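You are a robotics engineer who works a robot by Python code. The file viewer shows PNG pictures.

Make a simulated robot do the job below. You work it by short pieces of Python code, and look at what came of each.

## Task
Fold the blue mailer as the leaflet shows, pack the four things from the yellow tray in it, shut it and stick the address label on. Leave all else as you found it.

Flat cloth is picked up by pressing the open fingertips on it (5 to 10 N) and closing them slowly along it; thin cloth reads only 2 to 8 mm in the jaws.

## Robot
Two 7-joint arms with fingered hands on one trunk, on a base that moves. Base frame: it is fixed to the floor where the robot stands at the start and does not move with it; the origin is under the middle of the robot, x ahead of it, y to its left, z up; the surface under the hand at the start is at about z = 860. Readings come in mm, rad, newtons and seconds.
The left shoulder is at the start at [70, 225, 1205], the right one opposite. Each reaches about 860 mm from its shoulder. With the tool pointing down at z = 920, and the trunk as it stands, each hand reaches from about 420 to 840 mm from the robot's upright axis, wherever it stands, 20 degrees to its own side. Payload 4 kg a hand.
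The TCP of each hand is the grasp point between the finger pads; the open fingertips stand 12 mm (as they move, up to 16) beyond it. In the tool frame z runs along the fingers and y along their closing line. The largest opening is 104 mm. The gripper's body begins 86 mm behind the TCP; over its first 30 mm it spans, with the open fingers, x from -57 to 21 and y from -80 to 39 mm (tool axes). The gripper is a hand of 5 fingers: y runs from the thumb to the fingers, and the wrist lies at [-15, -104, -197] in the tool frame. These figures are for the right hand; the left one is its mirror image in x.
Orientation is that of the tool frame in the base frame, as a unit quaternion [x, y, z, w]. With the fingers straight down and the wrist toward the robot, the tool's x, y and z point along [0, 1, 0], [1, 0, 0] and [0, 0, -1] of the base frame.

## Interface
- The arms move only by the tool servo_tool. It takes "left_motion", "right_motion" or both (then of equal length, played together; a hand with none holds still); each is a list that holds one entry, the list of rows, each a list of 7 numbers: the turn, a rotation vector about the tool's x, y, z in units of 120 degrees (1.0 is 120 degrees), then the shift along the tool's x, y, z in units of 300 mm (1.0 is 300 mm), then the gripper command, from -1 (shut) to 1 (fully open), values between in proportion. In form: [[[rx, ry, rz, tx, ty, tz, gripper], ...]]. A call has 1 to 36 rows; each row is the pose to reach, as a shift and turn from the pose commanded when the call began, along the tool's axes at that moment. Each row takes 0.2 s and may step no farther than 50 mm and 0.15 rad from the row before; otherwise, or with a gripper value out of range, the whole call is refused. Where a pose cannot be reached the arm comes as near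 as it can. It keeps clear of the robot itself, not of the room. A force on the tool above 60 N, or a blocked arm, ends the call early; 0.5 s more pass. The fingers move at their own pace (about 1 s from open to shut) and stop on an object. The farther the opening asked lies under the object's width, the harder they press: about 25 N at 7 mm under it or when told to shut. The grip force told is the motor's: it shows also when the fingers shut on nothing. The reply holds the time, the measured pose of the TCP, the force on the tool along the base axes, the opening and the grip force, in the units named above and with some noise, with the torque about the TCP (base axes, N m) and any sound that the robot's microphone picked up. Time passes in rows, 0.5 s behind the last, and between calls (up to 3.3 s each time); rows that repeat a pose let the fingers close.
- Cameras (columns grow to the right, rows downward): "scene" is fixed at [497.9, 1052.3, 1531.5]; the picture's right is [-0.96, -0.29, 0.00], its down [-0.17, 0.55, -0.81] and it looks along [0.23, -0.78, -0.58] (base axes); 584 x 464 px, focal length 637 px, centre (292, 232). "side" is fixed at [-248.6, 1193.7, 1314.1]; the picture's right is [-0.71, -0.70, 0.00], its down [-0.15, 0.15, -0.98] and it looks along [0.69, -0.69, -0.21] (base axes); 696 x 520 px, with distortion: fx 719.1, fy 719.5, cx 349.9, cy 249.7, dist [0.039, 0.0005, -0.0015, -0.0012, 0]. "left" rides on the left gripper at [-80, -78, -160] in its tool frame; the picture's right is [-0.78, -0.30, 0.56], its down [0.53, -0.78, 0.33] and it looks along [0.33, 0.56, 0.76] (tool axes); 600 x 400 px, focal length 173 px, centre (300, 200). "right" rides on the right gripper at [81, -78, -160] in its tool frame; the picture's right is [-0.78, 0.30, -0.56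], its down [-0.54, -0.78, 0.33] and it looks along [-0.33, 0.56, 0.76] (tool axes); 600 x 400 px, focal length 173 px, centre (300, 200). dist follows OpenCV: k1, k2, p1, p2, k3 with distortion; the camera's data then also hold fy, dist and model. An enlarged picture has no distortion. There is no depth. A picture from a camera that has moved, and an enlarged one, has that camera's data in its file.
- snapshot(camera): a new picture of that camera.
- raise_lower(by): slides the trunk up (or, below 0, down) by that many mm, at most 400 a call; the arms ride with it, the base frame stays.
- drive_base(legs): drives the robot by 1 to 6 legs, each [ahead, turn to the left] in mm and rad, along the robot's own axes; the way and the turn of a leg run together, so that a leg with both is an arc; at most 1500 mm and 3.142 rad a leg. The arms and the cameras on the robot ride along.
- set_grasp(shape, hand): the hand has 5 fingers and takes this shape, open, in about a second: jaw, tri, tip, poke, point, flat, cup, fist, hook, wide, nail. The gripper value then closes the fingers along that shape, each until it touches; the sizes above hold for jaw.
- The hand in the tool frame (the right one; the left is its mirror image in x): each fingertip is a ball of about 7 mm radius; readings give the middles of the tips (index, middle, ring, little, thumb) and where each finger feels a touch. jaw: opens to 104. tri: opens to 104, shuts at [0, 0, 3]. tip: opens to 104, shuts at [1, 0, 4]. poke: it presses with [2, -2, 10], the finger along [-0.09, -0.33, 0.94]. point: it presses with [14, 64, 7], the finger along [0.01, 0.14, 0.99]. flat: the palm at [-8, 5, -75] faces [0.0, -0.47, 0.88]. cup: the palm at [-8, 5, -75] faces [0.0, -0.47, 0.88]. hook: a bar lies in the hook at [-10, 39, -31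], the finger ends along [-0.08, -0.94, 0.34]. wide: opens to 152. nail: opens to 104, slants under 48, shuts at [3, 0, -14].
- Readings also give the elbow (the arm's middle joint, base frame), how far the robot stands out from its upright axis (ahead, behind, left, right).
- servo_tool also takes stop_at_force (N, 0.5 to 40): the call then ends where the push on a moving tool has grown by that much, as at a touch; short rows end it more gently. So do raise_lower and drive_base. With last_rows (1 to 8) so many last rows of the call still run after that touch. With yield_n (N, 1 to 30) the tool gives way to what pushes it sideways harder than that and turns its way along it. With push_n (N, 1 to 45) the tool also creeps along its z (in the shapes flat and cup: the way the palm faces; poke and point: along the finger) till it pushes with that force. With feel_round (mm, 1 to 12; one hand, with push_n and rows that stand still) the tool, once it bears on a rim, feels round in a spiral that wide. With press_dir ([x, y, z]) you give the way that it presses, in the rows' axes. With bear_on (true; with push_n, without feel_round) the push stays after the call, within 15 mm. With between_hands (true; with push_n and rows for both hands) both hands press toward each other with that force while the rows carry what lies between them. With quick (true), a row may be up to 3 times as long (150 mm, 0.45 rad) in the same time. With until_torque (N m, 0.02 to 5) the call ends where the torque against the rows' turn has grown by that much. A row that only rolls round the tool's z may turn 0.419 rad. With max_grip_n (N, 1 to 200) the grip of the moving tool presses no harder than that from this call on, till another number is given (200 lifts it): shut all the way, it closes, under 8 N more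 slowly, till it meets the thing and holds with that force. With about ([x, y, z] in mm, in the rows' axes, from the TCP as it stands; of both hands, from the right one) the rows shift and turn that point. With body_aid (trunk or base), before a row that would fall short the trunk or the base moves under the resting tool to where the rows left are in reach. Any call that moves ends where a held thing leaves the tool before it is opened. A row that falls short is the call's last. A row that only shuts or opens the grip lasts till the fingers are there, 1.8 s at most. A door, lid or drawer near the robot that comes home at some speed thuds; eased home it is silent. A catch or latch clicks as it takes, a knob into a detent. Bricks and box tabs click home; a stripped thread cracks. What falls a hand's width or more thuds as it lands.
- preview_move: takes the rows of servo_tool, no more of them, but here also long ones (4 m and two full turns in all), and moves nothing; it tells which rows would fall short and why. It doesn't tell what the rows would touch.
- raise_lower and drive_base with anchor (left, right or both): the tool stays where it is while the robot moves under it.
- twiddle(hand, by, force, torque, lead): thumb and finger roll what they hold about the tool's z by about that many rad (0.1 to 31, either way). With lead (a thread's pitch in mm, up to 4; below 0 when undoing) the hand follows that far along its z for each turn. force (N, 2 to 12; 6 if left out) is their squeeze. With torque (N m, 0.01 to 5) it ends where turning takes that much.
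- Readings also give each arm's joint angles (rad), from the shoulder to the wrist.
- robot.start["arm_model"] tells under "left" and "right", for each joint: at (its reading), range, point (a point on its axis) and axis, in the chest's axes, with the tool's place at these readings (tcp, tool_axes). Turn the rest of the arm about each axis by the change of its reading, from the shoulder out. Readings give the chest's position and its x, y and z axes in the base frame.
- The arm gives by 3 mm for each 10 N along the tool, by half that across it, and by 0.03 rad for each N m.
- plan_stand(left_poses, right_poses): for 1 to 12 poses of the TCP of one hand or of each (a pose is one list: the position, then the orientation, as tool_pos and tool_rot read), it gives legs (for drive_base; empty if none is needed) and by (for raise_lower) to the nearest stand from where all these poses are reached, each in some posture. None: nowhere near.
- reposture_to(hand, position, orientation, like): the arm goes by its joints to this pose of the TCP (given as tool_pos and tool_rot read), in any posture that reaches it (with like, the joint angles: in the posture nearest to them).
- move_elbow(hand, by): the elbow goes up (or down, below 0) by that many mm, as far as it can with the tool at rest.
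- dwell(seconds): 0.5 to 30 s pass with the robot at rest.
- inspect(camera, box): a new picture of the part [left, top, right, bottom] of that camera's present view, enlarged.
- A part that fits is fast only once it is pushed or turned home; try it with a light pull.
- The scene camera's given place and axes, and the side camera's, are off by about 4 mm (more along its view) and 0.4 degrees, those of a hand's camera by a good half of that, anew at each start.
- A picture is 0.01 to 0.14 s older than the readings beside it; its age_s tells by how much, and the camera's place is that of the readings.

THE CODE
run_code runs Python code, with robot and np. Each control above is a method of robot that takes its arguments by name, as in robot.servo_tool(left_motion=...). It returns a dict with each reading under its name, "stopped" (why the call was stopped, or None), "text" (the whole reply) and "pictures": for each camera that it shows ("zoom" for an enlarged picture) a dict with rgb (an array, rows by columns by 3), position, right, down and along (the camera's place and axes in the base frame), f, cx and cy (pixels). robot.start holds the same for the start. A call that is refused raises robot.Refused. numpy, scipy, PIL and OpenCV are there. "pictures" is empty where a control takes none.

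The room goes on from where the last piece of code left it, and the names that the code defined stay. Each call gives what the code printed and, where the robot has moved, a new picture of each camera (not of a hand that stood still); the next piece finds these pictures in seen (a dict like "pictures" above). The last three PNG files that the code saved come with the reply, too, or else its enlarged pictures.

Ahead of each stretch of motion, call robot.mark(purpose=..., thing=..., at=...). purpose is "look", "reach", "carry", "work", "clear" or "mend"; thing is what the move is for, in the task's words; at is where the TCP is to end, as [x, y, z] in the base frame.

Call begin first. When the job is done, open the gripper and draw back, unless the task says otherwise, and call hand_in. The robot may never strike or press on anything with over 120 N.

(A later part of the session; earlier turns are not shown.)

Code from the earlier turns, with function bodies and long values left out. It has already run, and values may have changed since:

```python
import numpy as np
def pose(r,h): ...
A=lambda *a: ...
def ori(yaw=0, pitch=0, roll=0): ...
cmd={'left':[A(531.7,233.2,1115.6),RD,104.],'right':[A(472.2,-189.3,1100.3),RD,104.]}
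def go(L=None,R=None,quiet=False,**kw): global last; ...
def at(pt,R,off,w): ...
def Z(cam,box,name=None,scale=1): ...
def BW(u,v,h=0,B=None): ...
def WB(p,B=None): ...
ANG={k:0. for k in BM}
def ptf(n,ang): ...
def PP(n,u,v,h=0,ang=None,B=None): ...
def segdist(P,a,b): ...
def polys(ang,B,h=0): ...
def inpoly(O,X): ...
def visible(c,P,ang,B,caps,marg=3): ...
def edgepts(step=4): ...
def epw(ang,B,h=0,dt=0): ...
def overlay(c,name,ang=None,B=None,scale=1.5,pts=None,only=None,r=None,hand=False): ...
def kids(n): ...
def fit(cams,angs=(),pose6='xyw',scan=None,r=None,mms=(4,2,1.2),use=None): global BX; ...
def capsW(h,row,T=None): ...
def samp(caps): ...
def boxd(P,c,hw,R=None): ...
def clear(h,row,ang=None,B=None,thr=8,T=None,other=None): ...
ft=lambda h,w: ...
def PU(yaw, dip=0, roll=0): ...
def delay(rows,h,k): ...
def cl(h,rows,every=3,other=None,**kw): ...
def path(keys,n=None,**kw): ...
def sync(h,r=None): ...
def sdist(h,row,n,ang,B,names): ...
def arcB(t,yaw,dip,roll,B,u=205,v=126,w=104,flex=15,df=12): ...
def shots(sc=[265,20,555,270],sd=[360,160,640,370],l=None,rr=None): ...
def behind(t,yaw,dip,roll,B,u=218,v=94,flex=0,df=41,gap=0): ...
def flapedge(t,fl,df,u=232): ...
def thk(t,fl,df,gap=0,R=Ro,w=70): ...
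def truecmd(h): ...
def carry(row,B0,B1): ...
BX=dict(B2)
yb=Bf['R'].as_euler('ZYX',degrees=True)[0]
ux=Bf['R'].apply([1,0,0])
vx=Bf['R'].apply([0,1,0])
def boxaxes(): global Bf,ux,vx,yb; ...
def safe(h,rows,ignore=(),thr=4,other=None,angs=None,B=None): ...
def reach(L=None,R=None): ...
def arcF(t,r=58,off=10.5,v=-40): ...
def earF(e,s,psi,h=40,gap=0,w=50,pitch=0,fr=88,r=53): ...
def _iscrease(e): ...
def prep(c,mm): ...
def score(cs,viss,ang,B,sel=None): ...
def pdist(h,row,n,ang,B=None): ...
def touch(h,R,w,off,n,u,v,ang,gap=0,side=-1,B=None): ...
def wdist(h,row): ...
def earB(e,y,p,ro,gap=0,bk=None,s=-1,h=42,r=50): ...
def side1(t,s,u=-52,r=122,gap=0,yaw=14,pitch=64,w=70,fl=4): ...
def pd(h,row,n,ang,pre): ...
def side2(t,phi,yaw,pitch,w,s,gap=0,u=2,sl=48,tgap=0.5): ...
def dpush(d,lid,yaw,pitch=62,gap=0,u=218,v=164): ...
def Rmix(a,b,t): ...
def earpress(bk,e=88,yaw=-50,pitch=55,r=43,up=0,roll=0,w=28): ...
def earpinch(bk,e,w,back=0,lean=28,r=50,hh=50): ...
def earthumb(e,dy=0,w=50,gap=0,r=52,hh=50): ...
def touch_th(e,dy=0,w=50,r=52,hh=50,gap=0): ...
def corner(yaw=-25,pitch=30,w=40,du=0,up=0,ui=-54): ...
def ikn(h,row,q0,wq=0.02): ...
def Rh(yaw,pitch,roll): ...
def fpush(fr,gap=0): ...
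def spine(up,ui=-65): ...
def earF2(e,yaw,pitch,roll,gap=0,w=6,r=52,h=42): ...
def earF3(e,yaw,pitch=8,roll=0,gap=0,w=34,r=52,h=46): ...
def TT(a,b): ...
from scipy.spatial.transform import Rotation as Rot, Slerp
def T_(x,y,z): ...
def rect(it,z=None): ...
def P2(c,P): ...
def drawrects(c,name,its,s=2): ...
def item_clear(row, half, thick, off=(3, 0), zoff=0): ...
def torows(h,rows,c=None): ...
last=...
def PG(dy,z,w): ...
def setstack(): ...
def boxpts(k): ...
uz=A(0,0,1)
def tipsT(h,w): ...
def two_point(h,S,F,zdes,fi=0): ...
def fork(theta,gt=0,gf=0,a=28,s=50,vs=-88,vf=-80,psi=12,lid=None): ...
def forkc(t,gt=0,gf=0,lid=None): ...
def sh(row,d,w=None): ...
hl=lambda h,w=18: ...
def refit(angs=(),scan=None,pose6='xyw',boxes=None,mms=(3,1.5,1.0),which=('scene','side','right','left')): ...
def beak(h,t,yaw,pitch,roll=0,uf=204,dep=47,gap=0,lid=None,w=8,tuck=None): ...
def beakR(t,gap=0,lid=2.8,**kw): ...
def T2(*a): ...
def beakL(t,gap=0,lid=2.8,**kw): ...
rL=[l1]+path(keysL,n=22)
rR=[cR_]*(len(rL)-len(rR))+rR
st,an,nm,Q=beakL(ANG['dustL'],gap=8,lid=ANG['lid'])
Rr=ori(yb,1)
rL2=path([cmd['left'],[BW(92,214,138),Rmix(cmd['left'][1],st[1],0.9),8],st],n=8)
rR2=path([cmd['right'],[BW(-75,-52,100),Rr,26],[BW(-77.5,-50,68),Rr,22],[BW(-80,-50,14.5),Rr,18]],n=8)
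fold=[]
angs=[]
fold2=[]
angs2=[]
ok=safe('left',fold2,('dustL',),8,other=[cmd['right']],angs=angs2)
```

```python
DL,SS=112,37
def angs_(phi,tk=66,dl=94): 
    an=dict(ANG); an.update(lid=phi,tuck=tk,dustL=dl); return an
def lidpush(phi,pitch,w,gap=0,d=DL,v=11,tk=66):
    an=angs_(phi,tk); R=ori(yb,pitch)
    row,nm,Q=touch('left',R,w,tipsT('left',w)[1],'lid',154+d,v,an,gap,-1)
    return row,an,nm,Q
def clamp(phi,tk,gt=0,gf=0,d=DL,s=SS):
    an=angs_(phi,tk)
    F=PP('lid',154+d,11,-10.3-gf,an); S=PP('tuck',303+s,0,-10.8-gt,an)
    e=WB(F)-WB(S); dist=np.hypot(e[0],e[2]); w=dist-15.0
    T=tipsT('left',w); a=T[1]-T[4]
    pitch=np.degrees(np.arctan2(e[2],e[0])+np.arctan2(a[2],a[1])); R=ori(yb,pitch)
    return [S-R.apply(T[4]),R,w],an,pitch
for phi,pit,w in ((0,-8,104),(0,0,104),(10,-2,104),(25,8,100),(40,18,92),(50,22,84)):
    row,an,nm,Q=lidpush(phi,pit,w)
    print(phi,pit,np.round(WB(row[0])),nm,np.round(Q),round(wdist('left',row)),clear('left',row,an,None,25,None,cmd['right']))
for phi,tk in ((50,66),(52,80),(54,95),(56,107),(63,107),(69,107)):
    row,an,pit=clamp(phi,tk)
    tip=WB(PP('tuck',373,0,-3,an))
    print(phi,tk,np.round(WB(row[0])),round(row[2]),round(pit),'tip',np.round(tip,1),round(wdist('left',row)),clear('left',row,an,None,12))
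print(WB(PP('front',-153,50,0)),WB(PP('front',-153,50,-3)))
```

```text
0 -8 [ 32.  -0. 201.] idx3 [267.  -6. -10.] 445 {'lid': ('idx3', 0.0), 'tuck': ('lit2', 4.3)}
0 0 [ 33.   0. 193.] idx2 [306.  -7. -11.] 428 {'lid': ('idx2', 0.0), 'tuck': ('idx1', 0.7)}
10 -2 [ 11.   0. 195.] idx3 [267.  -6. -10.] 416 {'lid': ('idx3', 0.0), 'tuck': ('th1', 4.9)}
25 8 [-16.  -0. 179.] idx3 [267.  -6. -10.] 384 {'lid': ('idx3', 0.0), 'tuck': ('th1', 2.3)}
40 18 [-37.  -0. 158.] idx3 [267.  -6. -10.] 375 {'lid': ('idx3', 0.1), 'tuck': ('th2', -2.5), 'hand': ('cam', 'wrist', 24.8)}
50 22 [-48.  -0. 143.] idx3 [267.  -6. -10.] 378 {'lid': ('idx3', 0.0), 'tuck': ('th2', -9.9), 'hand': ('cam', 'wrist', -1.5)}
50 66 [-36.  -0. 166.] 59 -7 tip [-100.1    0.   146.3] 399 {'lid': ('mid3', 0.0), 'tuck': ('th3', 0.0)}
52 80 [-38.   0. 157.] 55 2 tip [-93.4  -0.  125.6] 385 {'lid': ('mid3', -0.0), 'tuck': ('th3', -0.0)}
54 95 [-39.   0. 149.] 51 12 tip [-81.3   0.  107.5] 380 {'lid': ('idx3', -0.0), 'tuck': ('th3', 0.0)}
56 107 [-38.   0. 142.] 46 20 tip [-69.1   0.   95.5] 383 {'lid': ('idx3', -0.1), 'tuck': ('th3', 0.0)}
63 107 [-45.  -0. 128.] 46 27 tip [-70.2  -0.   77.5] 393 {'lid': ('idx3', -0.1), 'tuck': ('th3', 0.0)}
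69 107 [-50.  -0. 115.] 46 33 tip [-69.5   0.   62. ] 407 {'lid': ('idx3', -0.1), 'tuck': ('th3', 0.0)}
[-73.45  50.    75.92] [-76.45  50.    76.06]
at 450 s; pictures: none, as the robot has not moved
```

```python
sync('left'); cmd['left'][2]=8
rel=[]
R_=cmd['left'][1]; T0=tipsT('left',8)[0]
for t,g in ((133,0),(123,0),(112,1),(101,3),(92,7),(87,12)):
    row,an,nm,Q=beakL(t,g,1.0); rel.append(list(at(row[0]+row[1].apply(T0),Rmix(R_,row[1],0.4),T0,8)))
s0,an0,nm,Q=lidpush(ANG['lid'],-8,104,gap=6,d=118,tk=67)
print(np.round(WB(s0[0])),nm)
keys=[rel[-1],[BW(12,178,170),ori(yb-52,34),26],[BW(10,175,255),ori(yb-40,4),66],[BW(24,95,288),ori(yb-14,-8),98],[BW(44,12,270),ori(yb,-8),104],[s0[0]+A(0,0,22)+3*ux,s0[1],104],s0]
up=path(keys,n=20)
an=angs_(ANG['lid'],67,95)
for i,r_ in enumerate(up): print(i,np.round(WB(r_[0])),round(r_[2]),clear('left',r_,an,None,14,None,cmd['right']))
st1=[lidpush(ph,-8,104,d=118-ph*0.12)[0] for ph in (0.7,5,10,15,20,25)]
print(reach(L=rel+up+st1))
```

```text
[ 36.  -0. 207.] idx3
0 [ 28. 147. 121.] 8 {}
1 [ 26. 153. 126.] 10 {}
2 [ 21. 161. 135.] 13 {}
3 [ 16. 171. 148.] 18 {}
4 [ 13. 177. 163.] 23 {}
5 [ 12. 178. 179.] 30 {}
6 [ 11. 178. 198.] 38 {}
7 [ 10. 177. 219.] 47 {}
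8 [ 10. 176. 239.] 56 {}
9 [ 10. 175. 254.] 65 {}
10 [ 11. 169. 265.] 74 {}
11 [ 14. 152. 275.] 83 {}
12 [ 18. 128. 284.] 91 {}
13 [ 23. 102. 288.] 97 {}
14 [ 31.  68. 286.] 101 {}
15 [ 42.  25. 277.] 104 {}
16 [ 43.   5. 258.] 104 {}
17 [ 39.  -0. 228.] 104 {'lid': ('idx3', 9.0), 'tuck': ('idx3', 13.3)}
18 [ 37.  -0. 213.] 104 {'lid': ('idx3', 6.8), 'tuck': ('th1', 6.1)}
19 [ 36.   0. 207.] 104 {'lid': ('idx3', 6.0), 'tuck': ('th1', 3.5)}
left hand would fall short: row 14, 15, 16, 17, 18, 19, 20, 21, 22, 23, 24, 25, 26, 27, 28, 29, 30, 31, 32 (row 14: joint 3, 5 at its end (1 is at the shoulder); short by 3.0 mm and 0.017 rad; another posture of the arm reaches the last pose; with body_aid the robot looks for a place from which the rows are in reach)
False
at 450 s; pictures: scene, side
```

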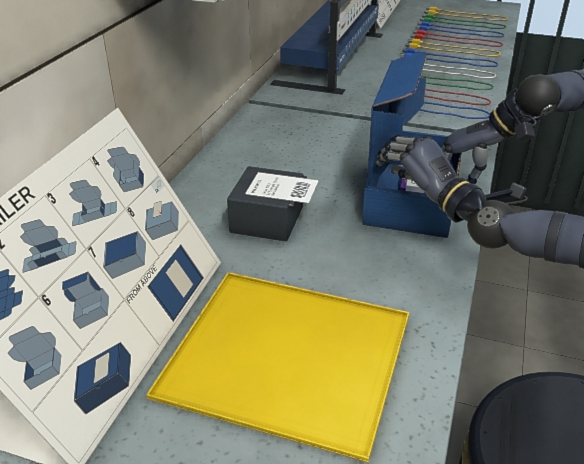

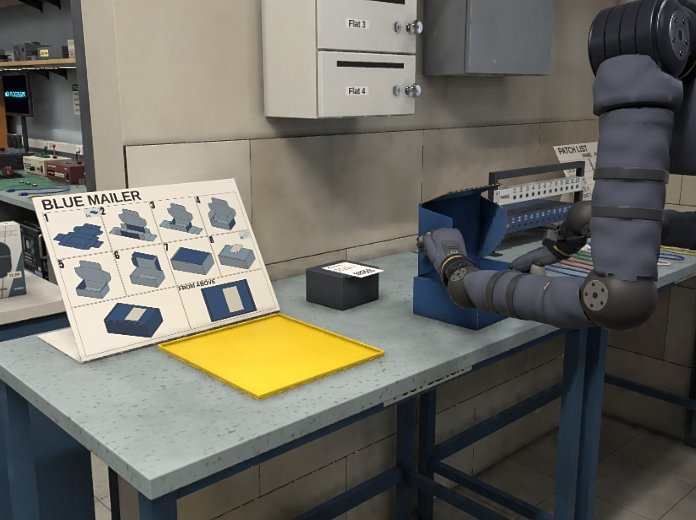

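```python
def mkup(o1,o2,h1=170,h2=255,v1=178):
    keys=[rel[-1],[BW(12,v1,h1),ori(yb+o1[0],o1[1]),26],[BW(10,175,h2),ori(yb+o2[0],o2[1]),66],[BW(24,95,288),ori(yb-14,-8),98],[BW(44,12,270),ori(yb,-8),104],[s0[0]+A(0,0,22)+3*ux,s0[1],104],s0]
    return path(keys,n=20)
for o1,o2,h1,h2 in (((-65,30),(-45,0),150,250),((-60,20),(-42,-5),140,245),((-52,15),(-35,-5),135,240),((-70,35),(-55,0),150,240)):
    up=mkup(o1,o2,h1,h2); print(o1,o2,len(up),reach(L=rel+up))
```

```text
(-65, 30) (-45, 0) 23 True
(-60, 20) (-42, -5) 23 True
left hand would fall short: row 16, 17, 18, 19, 20, 21, 22, 23, 24, 25, 26, 27 (row 16: joint 3, 5 at its end (1 is at the shoulder); short by 26.0 mm and 0.122 rad; another posture of the arm reaches the last pose; with body_aid the robot looks for a place from which the rows are in reach)
(-52, 15) (-35, -5) 21 False
(-70, 35) (-55, 0) 26 True
at 450 s; pictures: scene, side
```

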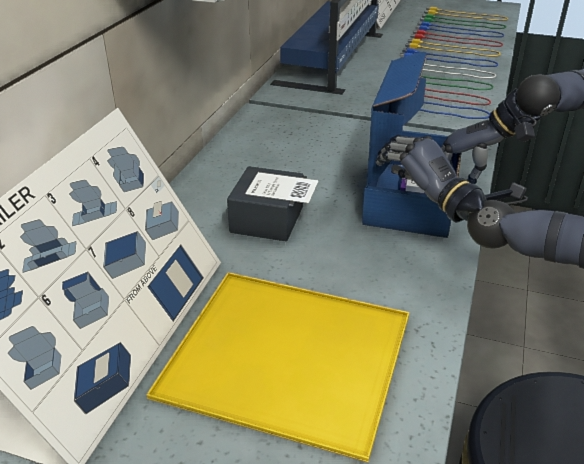

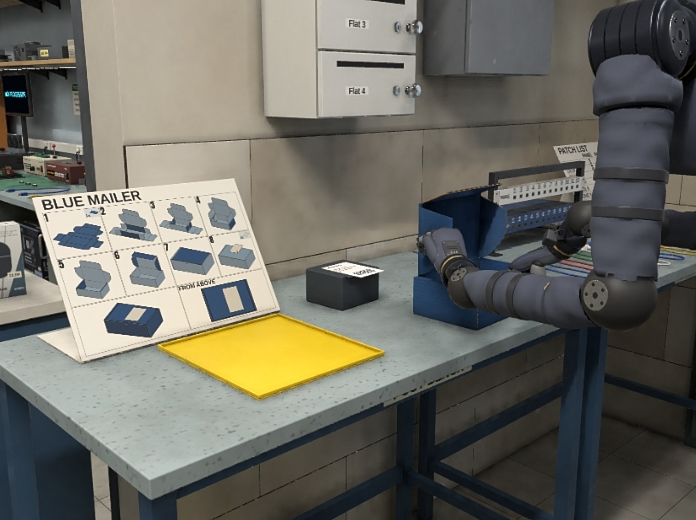

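```python
robot.mark(purpose='clear',thing='left dust flap',at=list(np.round(rel[-1][0])))
r=go(L=rel); ANG['dustL']=96
cams=refit(('lid','dustL','dustR','tuck'),scan={'dustL':(80,115)},boxes={'left':[150,30,550,330]})
overlay(cams[3],'ov1.png',scale=1.5)
sync('left'); cmd['left'][2]=8; rel[-1]=cmd['left']
s0,an0,nm,Q=lidpush(ANG['lid'],-8,112,gap=6,d=120,tk=ANG['tuck'])
keys=[rel[-1],[BW(12,178,150),ori(yb-65,30),26],[BW(10,175,250),ori(yb-45,0),66],[BW(22,95,288),ori(yb-14,-8),104],[BW(40,12,270),ori(yb,-8),112],[s0[0]+A(0,0,22)+3*ux,s0[1],112],s0]
up=path(keys,n=22)
for i,r_ in enumerate(up): 
    c_=clear('left',r_,None,None,12,None,cmd['right'])
    if c_: print(i,np.round(WB(r_[0])),round(r_[2]),c_)
print(reach(L=up))
```

```text
t 452.0 stopped: None
  left p [611.  115.4 981.3] dp [ 0.1  -0.47 -0.52] dR [-0.2 -0.4  0.2] F [-0.7, -0.1, 0.1] T [-0.02, 0.0, -0.01] w 8.0 gf 0.1 q [-0.11  0.41 -0.26  1.62  2.41 -0.57 -2.06]
  right p [507.1 -82.3 875. ] dp [-0.49 -1.29  6.15] dR [ 0.4 -0.6 -0.1] F [-0.1, -1.3, 17.4] T [0.17, -0.28, -0.03] w 19.3 gf 0.0 q [-0.06  0.34 -0.74  1.96 -0.28 -1.2   0.85]
   | right_still pressing with: 18
   | right_touch: [[10.0, 16.8, 12.1], -, -, -, -]
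   | left joints allow a turn about the tool's z of: [5.236, -1.92]
box [584.12 -30.74 862.5 ] [1.22 0.   0.  ] {'front': np.float64(92.7), 'back': np.float64(89.5), 'lid': np.float64(-0.1), 'tuck': np.float64(68.6), 'feL': np.float64(89.4), 'beL': np.float64(92.8), 'dustL': np.float64(95.5), 'outL': 90, 'spL': 88, 'inL': 92, 'feR': 91, 'beR': 91, 'dustR': np.float64(89.9), 'outR': 90, 'spR': 86, 'inR': 94}
20 [ 37.  -0. 228.] 112 {'lid': ('idx3', 8.7), 'tuck': ('idx2', 12.0)}
21 [ 35.  -0. 214.] 112 {'lid': ('idx3', 6.9), 'tuck': ('idx2', 8.8)}
22 [ 34.   0. 210.] 112 {'lid': ('idx2', 6.0), 'tuck': ('idx2', 7.7)}
True
at 452 s; pictures: scene, left, side, ov1.png
```

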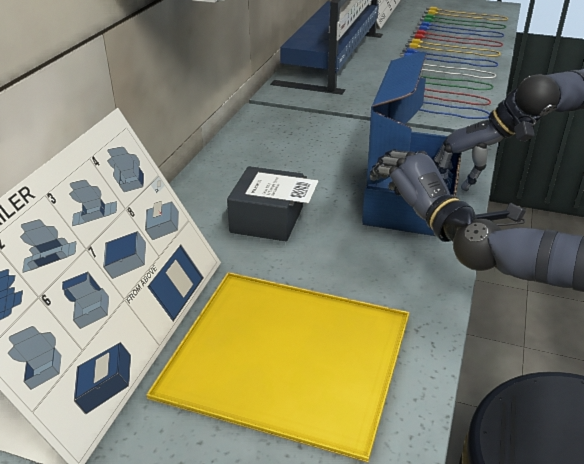

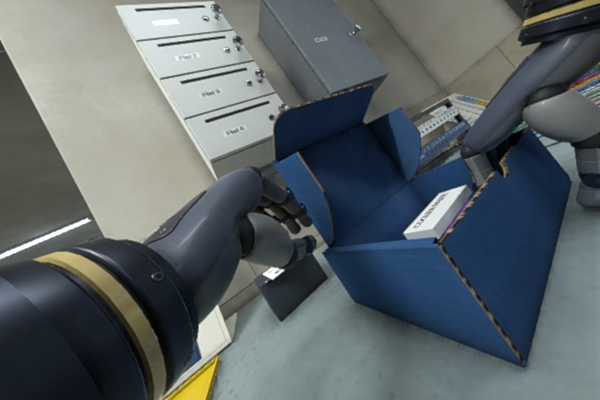

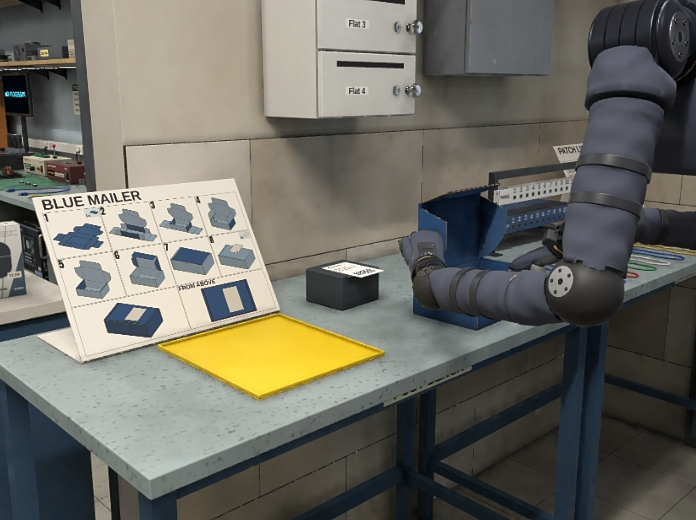

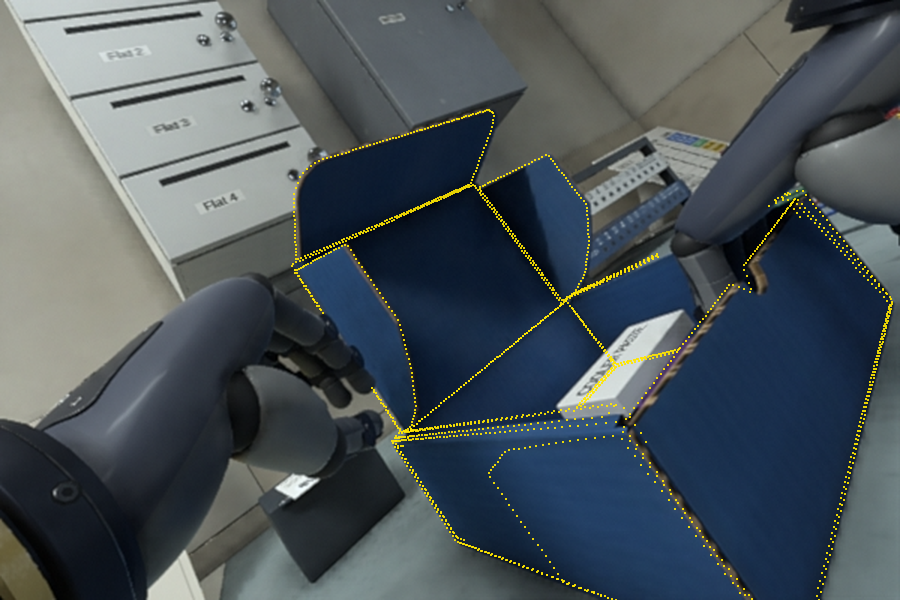

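```python
robot.mark(purpose='reach',thing='mailer lid',at=list(np.round(s0[0])))
r=go(L=up)
print(last['left_fingertips'])
cams=refit(('lid','tuck'))
overlay(cams[0],'ov0.png',scale=1.5,hand=True); overlay(cams[3],'ov1.png',scale=1.5)
```

```text
t 457.8 stopped: None
  left p [ 619.3  -30.2 1070.1] dp [ 0.9  -0.19 -1.95] dR [ 0.2  0.2 -0.2] F [-0.7, 0.4, 0.3] T [0.02, 0.02, 0.03] w 111.8 gf 0.0 q [ 1.13  0.23 -1.33  1.73  0.66 -1.67  1.36]
  right p [507.2 -81.9 874.9] dp [-0.39 -0.89  6.05] dR [ 0.3 -0.8  0.1] F [0.1, -0.4, 18.1] T [0.13, -0.31, -0.05] w 18.7 gf 0.1 q [-0.06  0.34 -0.75  1.96 -0.29 -1.2   0.85]
   | right_still pressing with: 18
   | right_touch: [[9.8, 16.7, 11.8], [-8.0, 13.9, 12.3], -, -, -]
   | left joints allow a turn about the tool's z of: [2.967, -2.094]
[[-6.5, 63.6, 1.3], [10.6, 63.0, 2.4], [27.8, 64.0, -1.5], [43.6, 60.8, -21.9], [0.0, -63.1, -0.4]]
box [584.78 -30.76 862.5 ] [1.28 0.   0.  ] {'front': np.float64(92.7), 'back': np.float64(89.5), 'lid': np.float64(0.9), 'tuck': np.float64(67.3), 'feL': np.float64(89.4), 'beL': np.float64(92.8), 'dustL': np.float64(95.5), 'outL': 90, 'spL': 88, 'inL': 92, 'feR': 91, 'beR': 91, 'dustR': np.float64(89.9), 'outR': 90, 'spR': 86, 'inR': 94}
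at 458 s; pictures: scene, left, side, ov0.png, ov1.png
```

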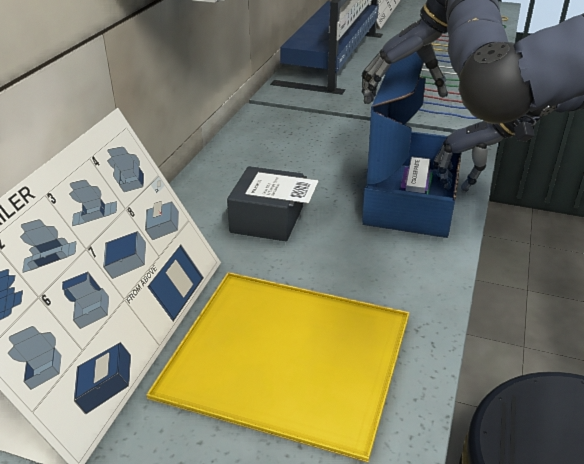

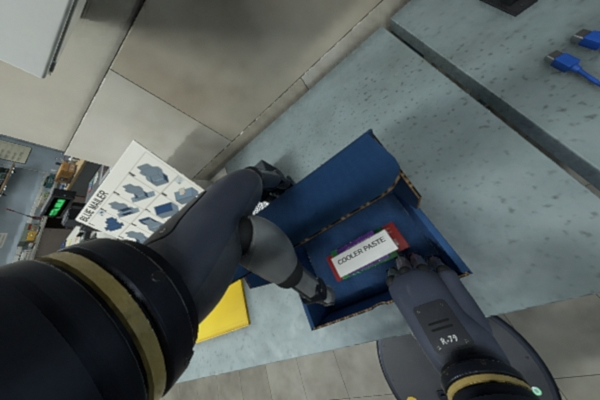

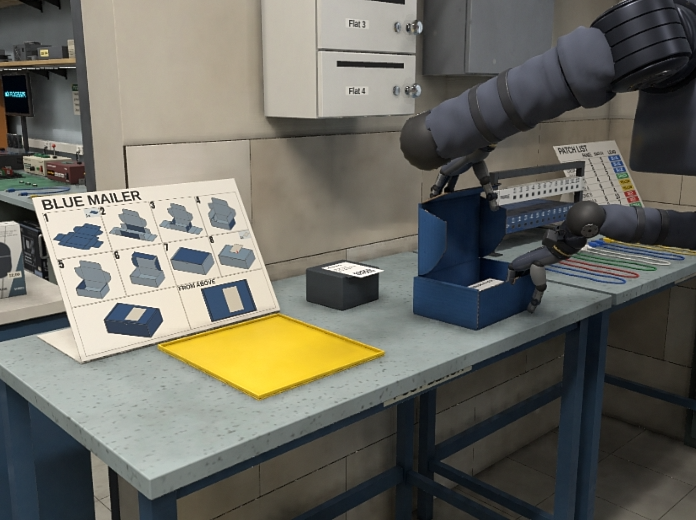

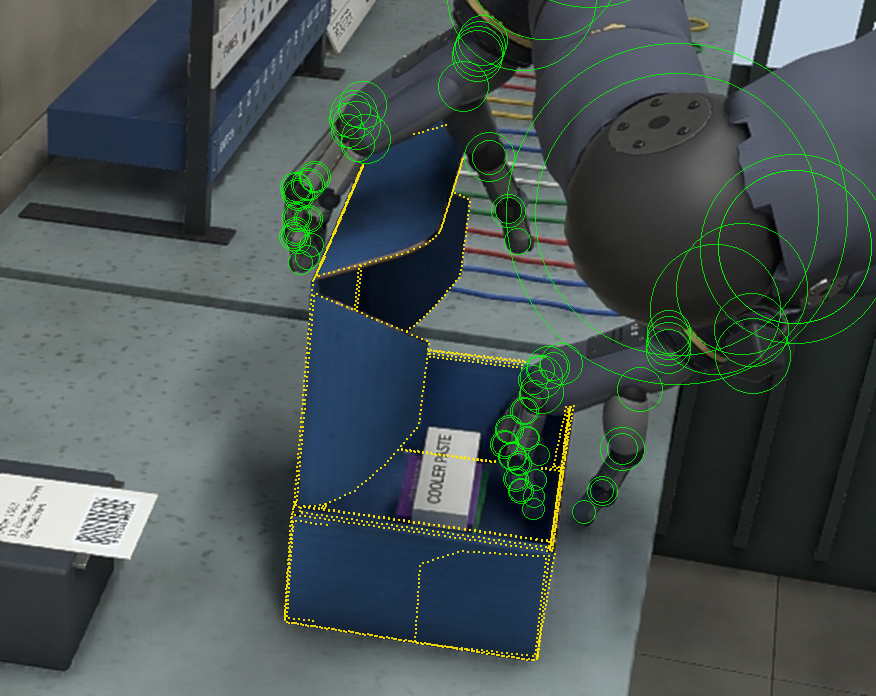

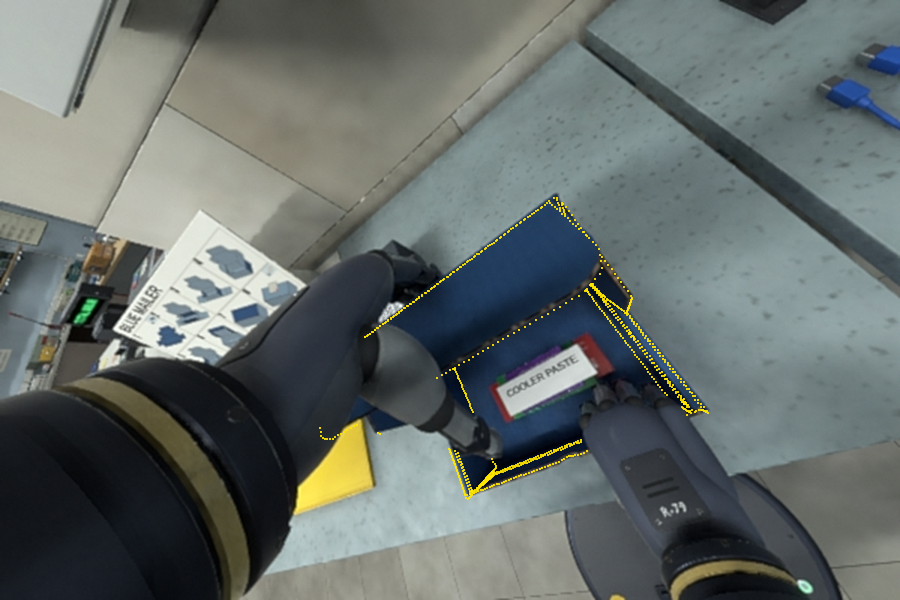

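```python
sync('left'); cmd['left'][2]=112
phs=[0.9,3,7,12,17,22,26,29]
rows=[];angs=[]
for i,ph in enumerate(phs):
    row,an,nm,Q=lidpush(ph,-8,112,gap=(1 if i==0 else -0.7),d=120-ph*0.125,tk=67); rows.append(row); angs.append(an)
    print(ph,np.round(WB(row[0])),nm,clear('left',row,an,None,25,None,cmd['right']),clear('right',cmd['right'],an,None,25).keys())
robot.mark(purpose='work',thing='mailer lid',at=list(np.round(rows[-1][0])))
if reach(L=rows):
    r=go(L=rows); ANG['lid']=28
    cams=refit(('lid','tuck','dustL','dustR'))
    overlay(cams[0],'ov0.png',scale=1.5); overlay(cams[2],'ov1.png',scale=1.5)
    c=Z('side',[400,190,560,340],'s1.png',1.4)
```

```text
0.9 [ 27.  -0. 210.] idx3 {'lid': ('idx3', 1.0), 'tuck': ('idx2', 2.9)} dict_keys(['base', 'front', 'feR', 'outR', 'spR', 'inR', 'table', 'red', 'green', 'purple', 'white'])
3 [ 21.  -0. 210.] idx3 {'lid': ('idx3', -0.7), 'tuck': ('idx2', 2.4)} dict_keys(['base', 'front', 'feR', 'outR', 'spR', 'inR', 'table', 'red', 'green', 'purple', 'white'])
7 [ 12.  -0. 209.] idx3 {'lid': ('idx3', -0.7), 'tuck': ('idx2', 4.5)} dict_keys(['base', 'front', 'feR', 'outR', 'spR', 'inR', 'table', 'red', 'green', 'purple', 'white'])
12 [  2.  -0. 208.] idx3 {'lid': ('idx3', -0.7), 'tuck': ('idx2', 7.2)} dict_keys(['base', 'front', 'feR', 'outR', 'spR', 'inR', 'table', 'red', 'green', 'purple', 'white'])
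17 [ -8.  -0. 206.] idx3 {'lid': ('idx3', -0.7), 'tuck': ('idx2', 10.0)} dict_keys(['base', 'front', 'feR', 'outR', 'spR', 'inR', 'table', 'red', 'green', 'purple', 'white'])
22 [-18.  -0. 202.] idx3 {'lid': ('idx3', -0.7), 'tuck': ('idx2', 12.7)} dict_keys(['base', 'front', 'feR', 'outR', 'spR', 'inR', 'table', 'red', 'green', 'purple', 'white'])
26 [-26.  -0. 199.] idx3 {'lid': ('idx3', -0.7), 'tuck': ('idx2', 14.9)} dict_keys(['base', 'front', 'feR', 'outR', 'spR', 'inR', 'table', 'red', 'green', 'purple', 'white'])
29 [-31.  -0. 197.] idx3 {'lid': ('idx3', -0.7), 'tuck': ('idx2', 16.4)} dict_keys(['base', 'front', 'feR', 'outR', 'spR', 'inR', 'table', 'red', 'green', 'purple', 'white'])
t 459.9 stopped: None
  left p [ 557.1  -30.9 1060.3] dp [3.53 0.56 1.19] dR [ 0.  -0.3  0.3] F [2.9, -0.1, 1.2] T [-0.02, -0.15, 0.0] w 111.8 gf 0.0 q [ 1.06  0.25 -1.39  1.93  0.6  -1.78  1.51]
  right p [508.1 -80.7 874.7] dp [0.51 0.31 5.85] dR [ 0.2 -0.6  0.1] F [0.7, -0.1, 18.4] T [0.12, -0.31, 0.03] w 19.4 gf 0.0 q [-0.06  0.34 -0.74  1.96 -0.29 -1.19  0.85]
   | left_touch: [[-6.2, 57.8, 4.1], [11.2, 58.3, 4.7], -, -, -]
   | right_still pressing with: 18
   | right_touch: [[9.5, 16.1, 11.8], [-8.0, 13.8, 12.4], -, -, -]
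   | left joints allow a turn about the tool's z of: [4.189, -1.571]
box [584.26 -31.21 862.5 ] [1.37 0.   0.  ] {'front': np.float64(92.7), 'back': np.float64(89.5), 'lid': np.float64(25.8), 'tuck': np.float64(66.4), 'feL': np.float64(89.4), 'beL': np.float64(92.8), 'dustL': np.float64(97.8), 'outL': 90, 'spL': 88, 'inL': 92, 'feR': 91, 'beR': 91, 'dustR': np.float64(89.2), 'outR': 90, 'spR': 86, 'inR': 94}
at 460 s; pictures: scene, left, side, ov0.png, ov1.png, s1.png
```

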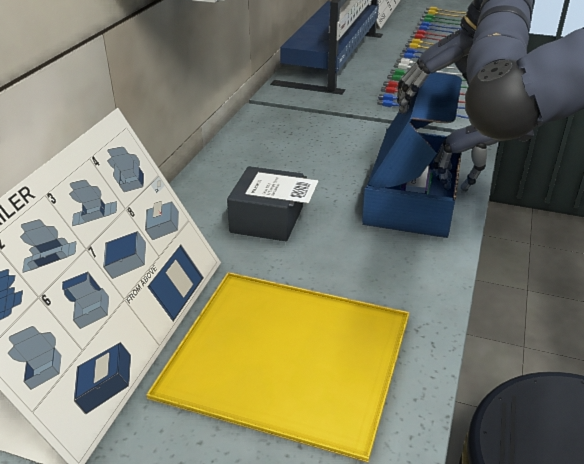

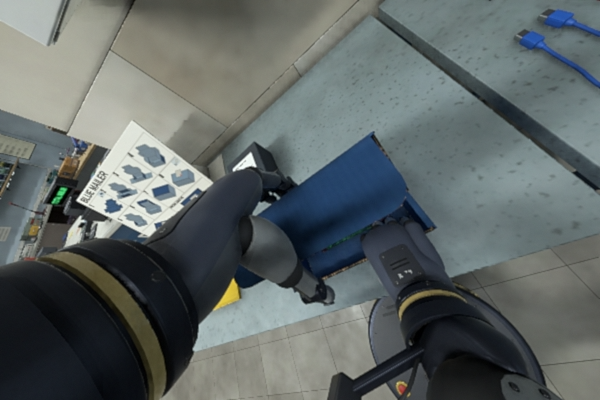

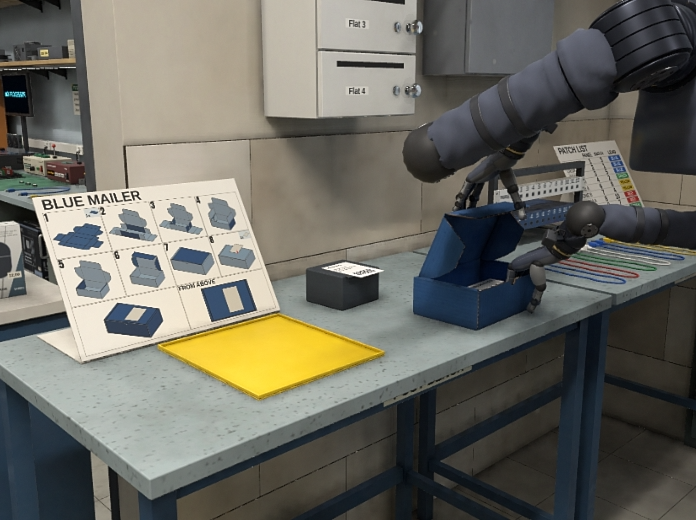

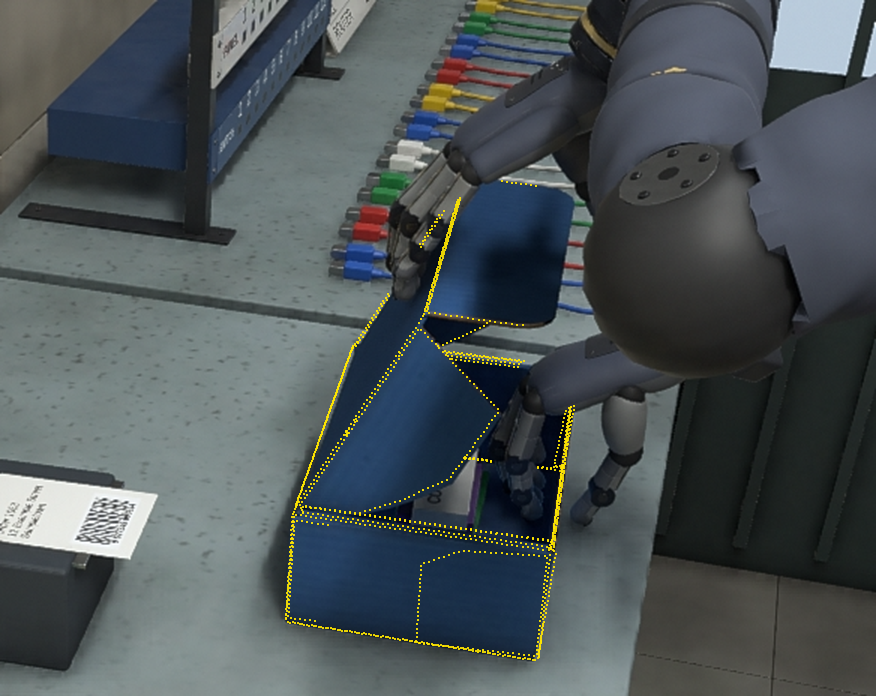

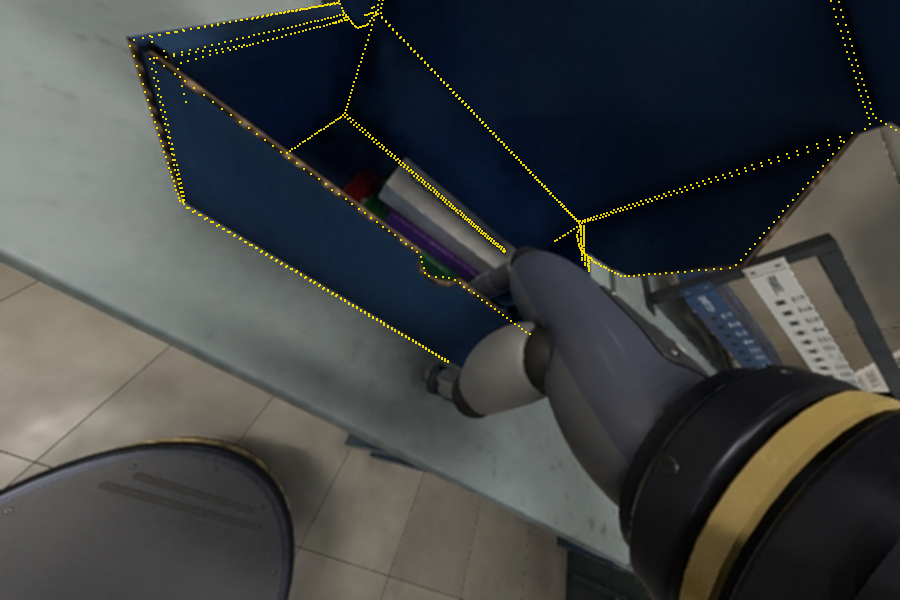

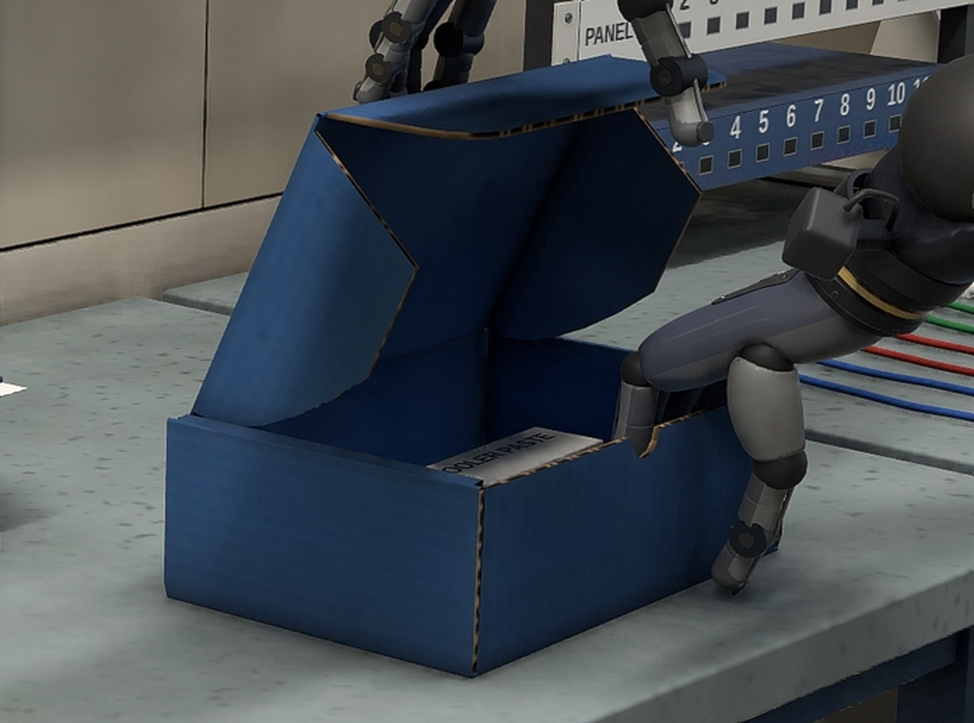

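```python
p_,R_=truecmd('right'); pm,Rm_=pose(last,'right'); Tq=np.array(last['right_torque'])
print(p_-pm)
cmd['right']=[p_,Rot.from_rotvec(-0.03*Tq)*Rm_,18]
Rr=ori(yb,1); b=WB(pm); print(b)
r0=[p_*0.5+pm*0.5,Rmix(cmd['right'][1],Rr,0.5),18]; r1=[pm+A(0,0,2),Rr,19]
park=[BW(-75,-245,120),ori(yb+55,18),30]
keys=[r1,[BW(-78,b[1]-1,45),ori(yb,3),22],[BW(-80,b[1]-3,84),ori(yb+2,14),24],[BW(-102,-75,103),ori(yb+10,20),26],[BW(-112,-165,115),ori(yb+35,20),28],park]
rR=[r0,r1]+path(keys,n=16)
for i,r_ in enumerate(rR): print(i,np.round(WB(r_[0])),clear('right',r_,None,None,14,None,cmd['left']))
print(reach(R=rR))
```

```text
[ -3.43  -1.75 -10.91]
[-77.32 -47.66  12.2 ]
0 [-79. -48.   7.] {'base': ('mid3', -4.2), 'front': ('palm', 2.3), 'spR': ('palm', 8.3), 'inR': ('palm', 6.5), 'table': ('th3', -1.3), 'red': ('mid2', 11.8), 'green': ('mid2', 5.4), 'purple': ('mid1', 6.2), 'white': ('mid1', 7.3)}
1 [-77. -48.  14.] {'base': ('mid3', 3.2), 'front': ('th3', 7.5), 'spR': ('palm', 12.1), 'inR': ('lit1', 9.5), 'table': ('mid3', 6.2), 'red': ('mid2', 12.8), 'green': ('mid2', 6.3), 'purple': ('mid1', 6.1), 'white': ('mid1', 4.6)}
2 [-77. -48.  20.] {'base': ('mid3', 9.1), 'front': ('th3', 8.3), 'spR': ('lit1', 12.5), 'inR': ('lit1', 9.4), 'table': ('th3', 12.1), 'green': ('mid2', 8.7), 'purple': ('mid2', 8.7), 'white': ('mid1', 4.6)}
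3 [-78. -48.  36.] {'front': ('idx3', 7.8), 'spR': ('lit1', 12.2), 'inR': ('lit1', 9.2), 'white': ('mid2', 12.0)}
4 [-78. -49.  57.] {'front': ('lit3', 7.0), 'spR': ('lit2', 12.9), 'inR': ('lit2', 10.3)}
5 [-79. -50.  77.] {'front': ('idx3', 5.9)}
6 [-84. -54.  91.] {'front': ('idx3', 11.2), 'hand': ('palm', 'th3', 30.8)}
7 [-99. -70. 101.] {}
8 [-104.  -86.  106.] {}
9 [-107. -105.  109.] {}
10 [-110. -125.  111.] {}
11 [-111. -146.  113.] {}
12 [-112. -167.  115.] {}
13 [-108. -188.  117.] {}
14 [ -98. -210.  118.] {}
15 [ -86. -229.  119.] {}
16 [ -78. -241.  120.] {}
17 [ -75. -245.  120.] {}
True
at 460 s; pictures: scene, side
```

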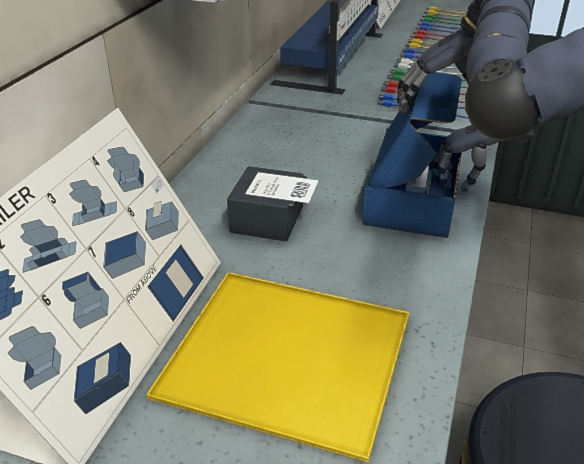

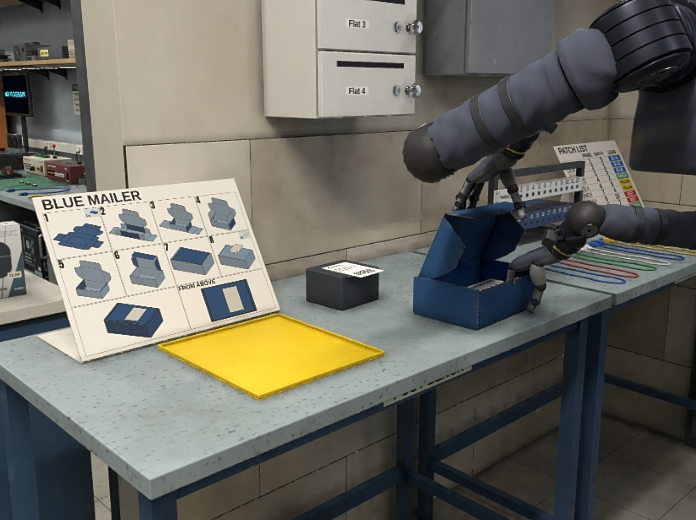

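```python
robot.mark(purpose='clear',thing='blue mailer (right hand lets go)',at=list(np.round(park[0])))
r=go(R=rR[:2])
Bold=BX['p'].copy()
cams=refit(('lid',),which=('scene','side','left'))
print(BX['p']-Bold)
if np.linalg.norm(BX['p']-Bold)<4:
    d=BX['p']-Bold; sync('right'); cmd['right'][2]=19
    rows=[[a+d,b_,c_] for a,b_,c_ in rR[2:]]
    r=go(R=rows)
    cams=refit(('lid','tuck','dustL','dustR'))
    overlay(cams[0],'ov0.png',scale=1.5); overlay(cams[2],'ov1.png',scale=1.5)
```

```text
t 460.8 stopped: None
  left p [ 557.8  -31.2 1060. ] dp [4.23 0.26 0.89] dR [-0.1 -0.1  0.3] F [1.3, -0.1, 1.3] T [-0.02, -0.08, -0.01] w 112.5 gf 0.2 q [ 1.06  0.25 -1.38  1.93  0.6  -1.78  1.5 ]
  right p [508.9 -80.5 876.1] dp [ 0.8  0.2 -0.6] dR [-0.4  0.4 -0.2] F [-0.5, 0.3, -0.4] T [-0.04, 0.02, -0.01] w 18.2 gf 0.1 q [-0.04  0.32 -0.74  1.96 -0.27 -1.25  0.83]
   | left_touch: [[-6.1, 56.6, 3.9], [11.7, 58.1, 4.9], -, -, -]
   | right joints allow a turn about the tool's z of: [0.873, -2.793]
box [584.05 -29.91 862.5 ] [1.14 0.   0.  ] {'front': np.float64(92.7), 'back': np.float64(89.5), 'lid': np.float64(25.7), 'tuck': np.float64(66.4), 'feL': np.float64(89.4), 'beL': np.float64(92.8), 'dustL': np.float64(97.8), 'outL': 90, 'spL': 88, 'inL': 92, 'feR': 91, 'beR': 91, 'dustR': np.float64(89.2), 'outR': 90, 'spR': 86, 'inR': 94}
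[-0.21  1.3   0.  ]
t 465.4 stopped: None
  left p [ 556.7  -32.  1057.6] dp [ 3.13 -0.54 -1.51] dR [0.  0.  0.3] F [0.5, -0.7, 1.2] T [-0.01, -0.06, -0.01] w 111.9 gf 0.1 q [ 1.06  0.25 -1.39  1.93  0.6  -1.77  1.51]
  right p [ 515.4 -277.7  982.6] dp [ 0.48 -1.07  0.1 ] dR [-0.2  0.5  0.4] F [-0.4, 0.0, -0.9] T [0.01, -0.03, 0.01] w 29.6 gf 0.1 q [ 1.41  1.4  -2.21  1.93 -0.1   0.27  1.1 ]
   | left_touch: [[-5.9, 57.0, 2.4], -, -, -, -]
   | right joints allow a turn about the tool's z of: [0.175, -4.363]
box [561.49 -32.19 862.5 ] [2.56 0.   0.  ] {'front': np.float64(92.7), 'back': np.float64(89.5), 'lid': np.float64(15.3), 'tuck': np.float64(66.2), 'feL': np.float64(89.4), 'beL': np.float64(92.8), 'dustL': np.float64(97.9), 'outL': 90, 'spL': 88, 'inL': 92, 'feR': 91, 'beR': 91, 'dustR': np.float64(90.4), 'outR': 90, 'spR': 86, 'inR': 94}
at 465 s; pictures: scene, right, side, ov0.png, ov1.png
```

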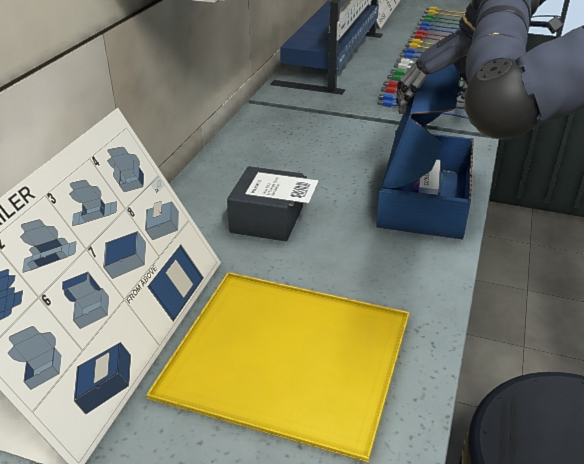

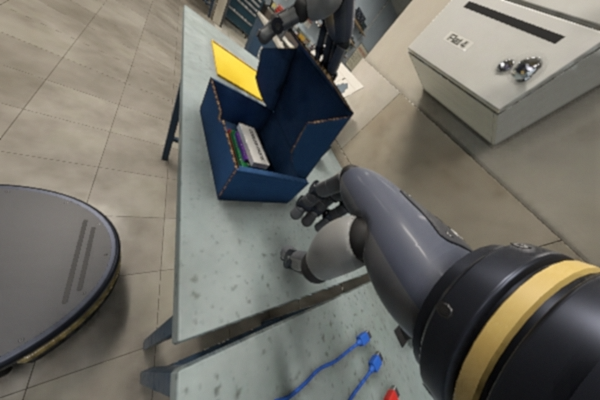

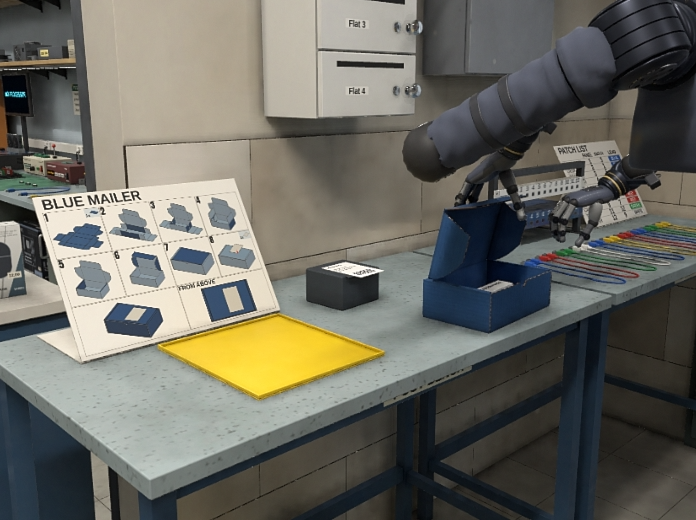

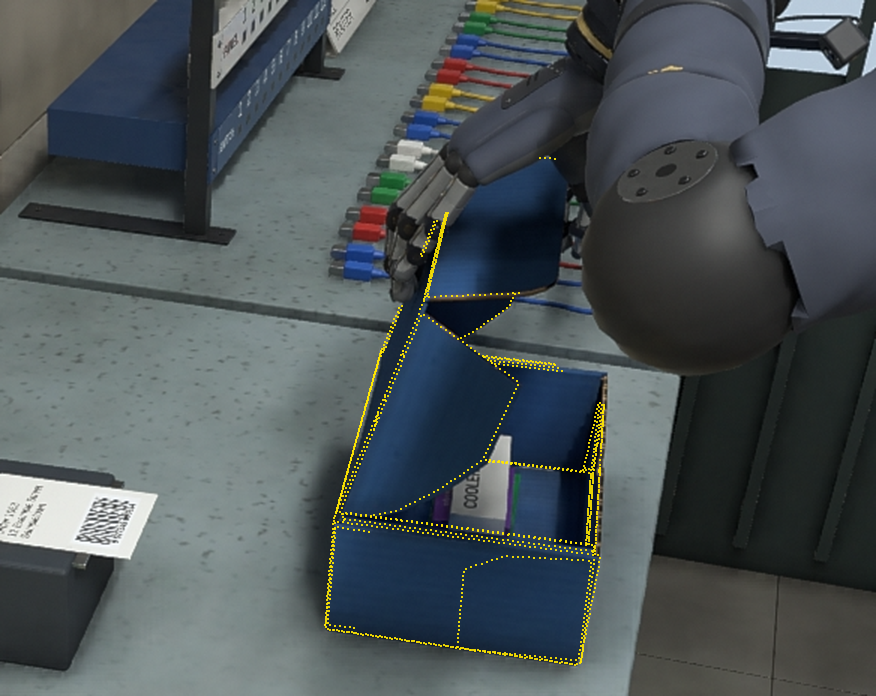

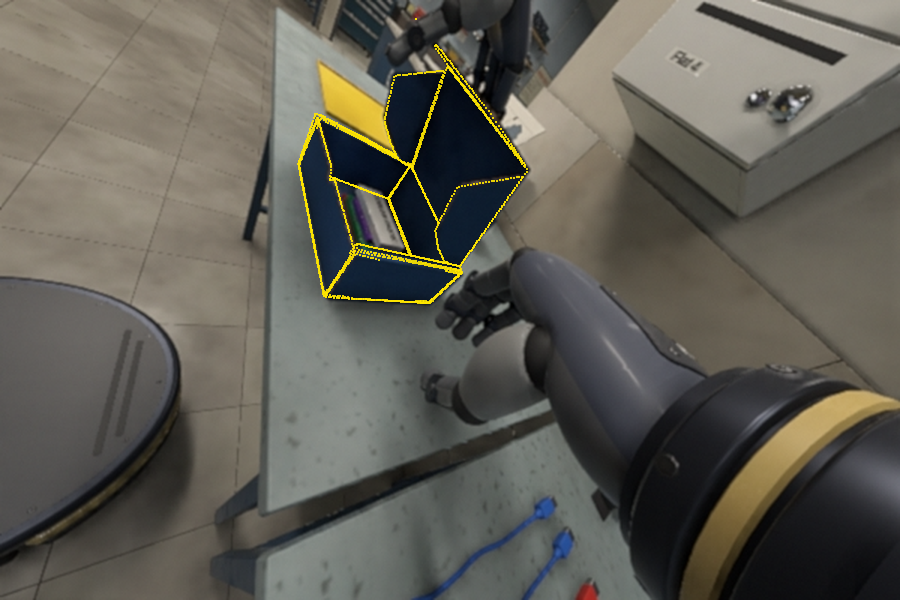

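```python
c=Z('right',[200,70,320,210],'r1.png',1.6)
sync('right'); cmd['right'][2]=30
def stopR(yaw,pit,v,h,gap):
    R=ori(yb+yaw,pit); return touch('right',R,8,tipsT('right',8)[2],'front',-77-h,v,ANG,gap,-1)
for yaw,pit in ((50,55),(35,55),(35,45),(25,50)):
    row,nm,Q=stopR(yaw,pit,-15,52,1)
    print(yaw,pit,np.round(WB(row[0])),nm,np.round(Q),clear('right',row,None,None,25,None,cmd['left']), clear('right',row,angs_(50),None,40).keys())
    keys=[cmd['right'],[BW(-125,-160,100),Rmix(cmd['right'][1],row[1],0.5),14],[row[0]-22*ux-25*vx+6*uz,row[1],8],row]
    rR=path(keys,n=12); print(safe('right',rR,('front',),8,other=[cmd['left']]),reach(R=rR))
```

```text
50 55 [-116.   -3.   43.] lit3 [-138.  -32.  -11.] {'front': ('lit3', 1.1)} dict_keys(['front', 'tuck', 'table'])
True True
35 55 [-108.    3.   43.] lit3 [-138.  -33.  -11.] {'front': ('lit3', 1.1)} dict_keys(['base', 'front', 'tuck', 'table'])
True True
35 45 [-111.    2.   44.] ring2 [-146.  -14.  -13.] {'front': ('ring2', 1.1)} dict_keys(['front', 'tuck', 'table'])
True True
25 50 [-106.    6.   43.] ring2 [-146.  -15.  -13.] {'front': ('ring2', 1.1)} dict_keys(['base', 'front', 'tuck', 'table'])
True True
at 465 s; pictures: scene, side, r1.png
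```

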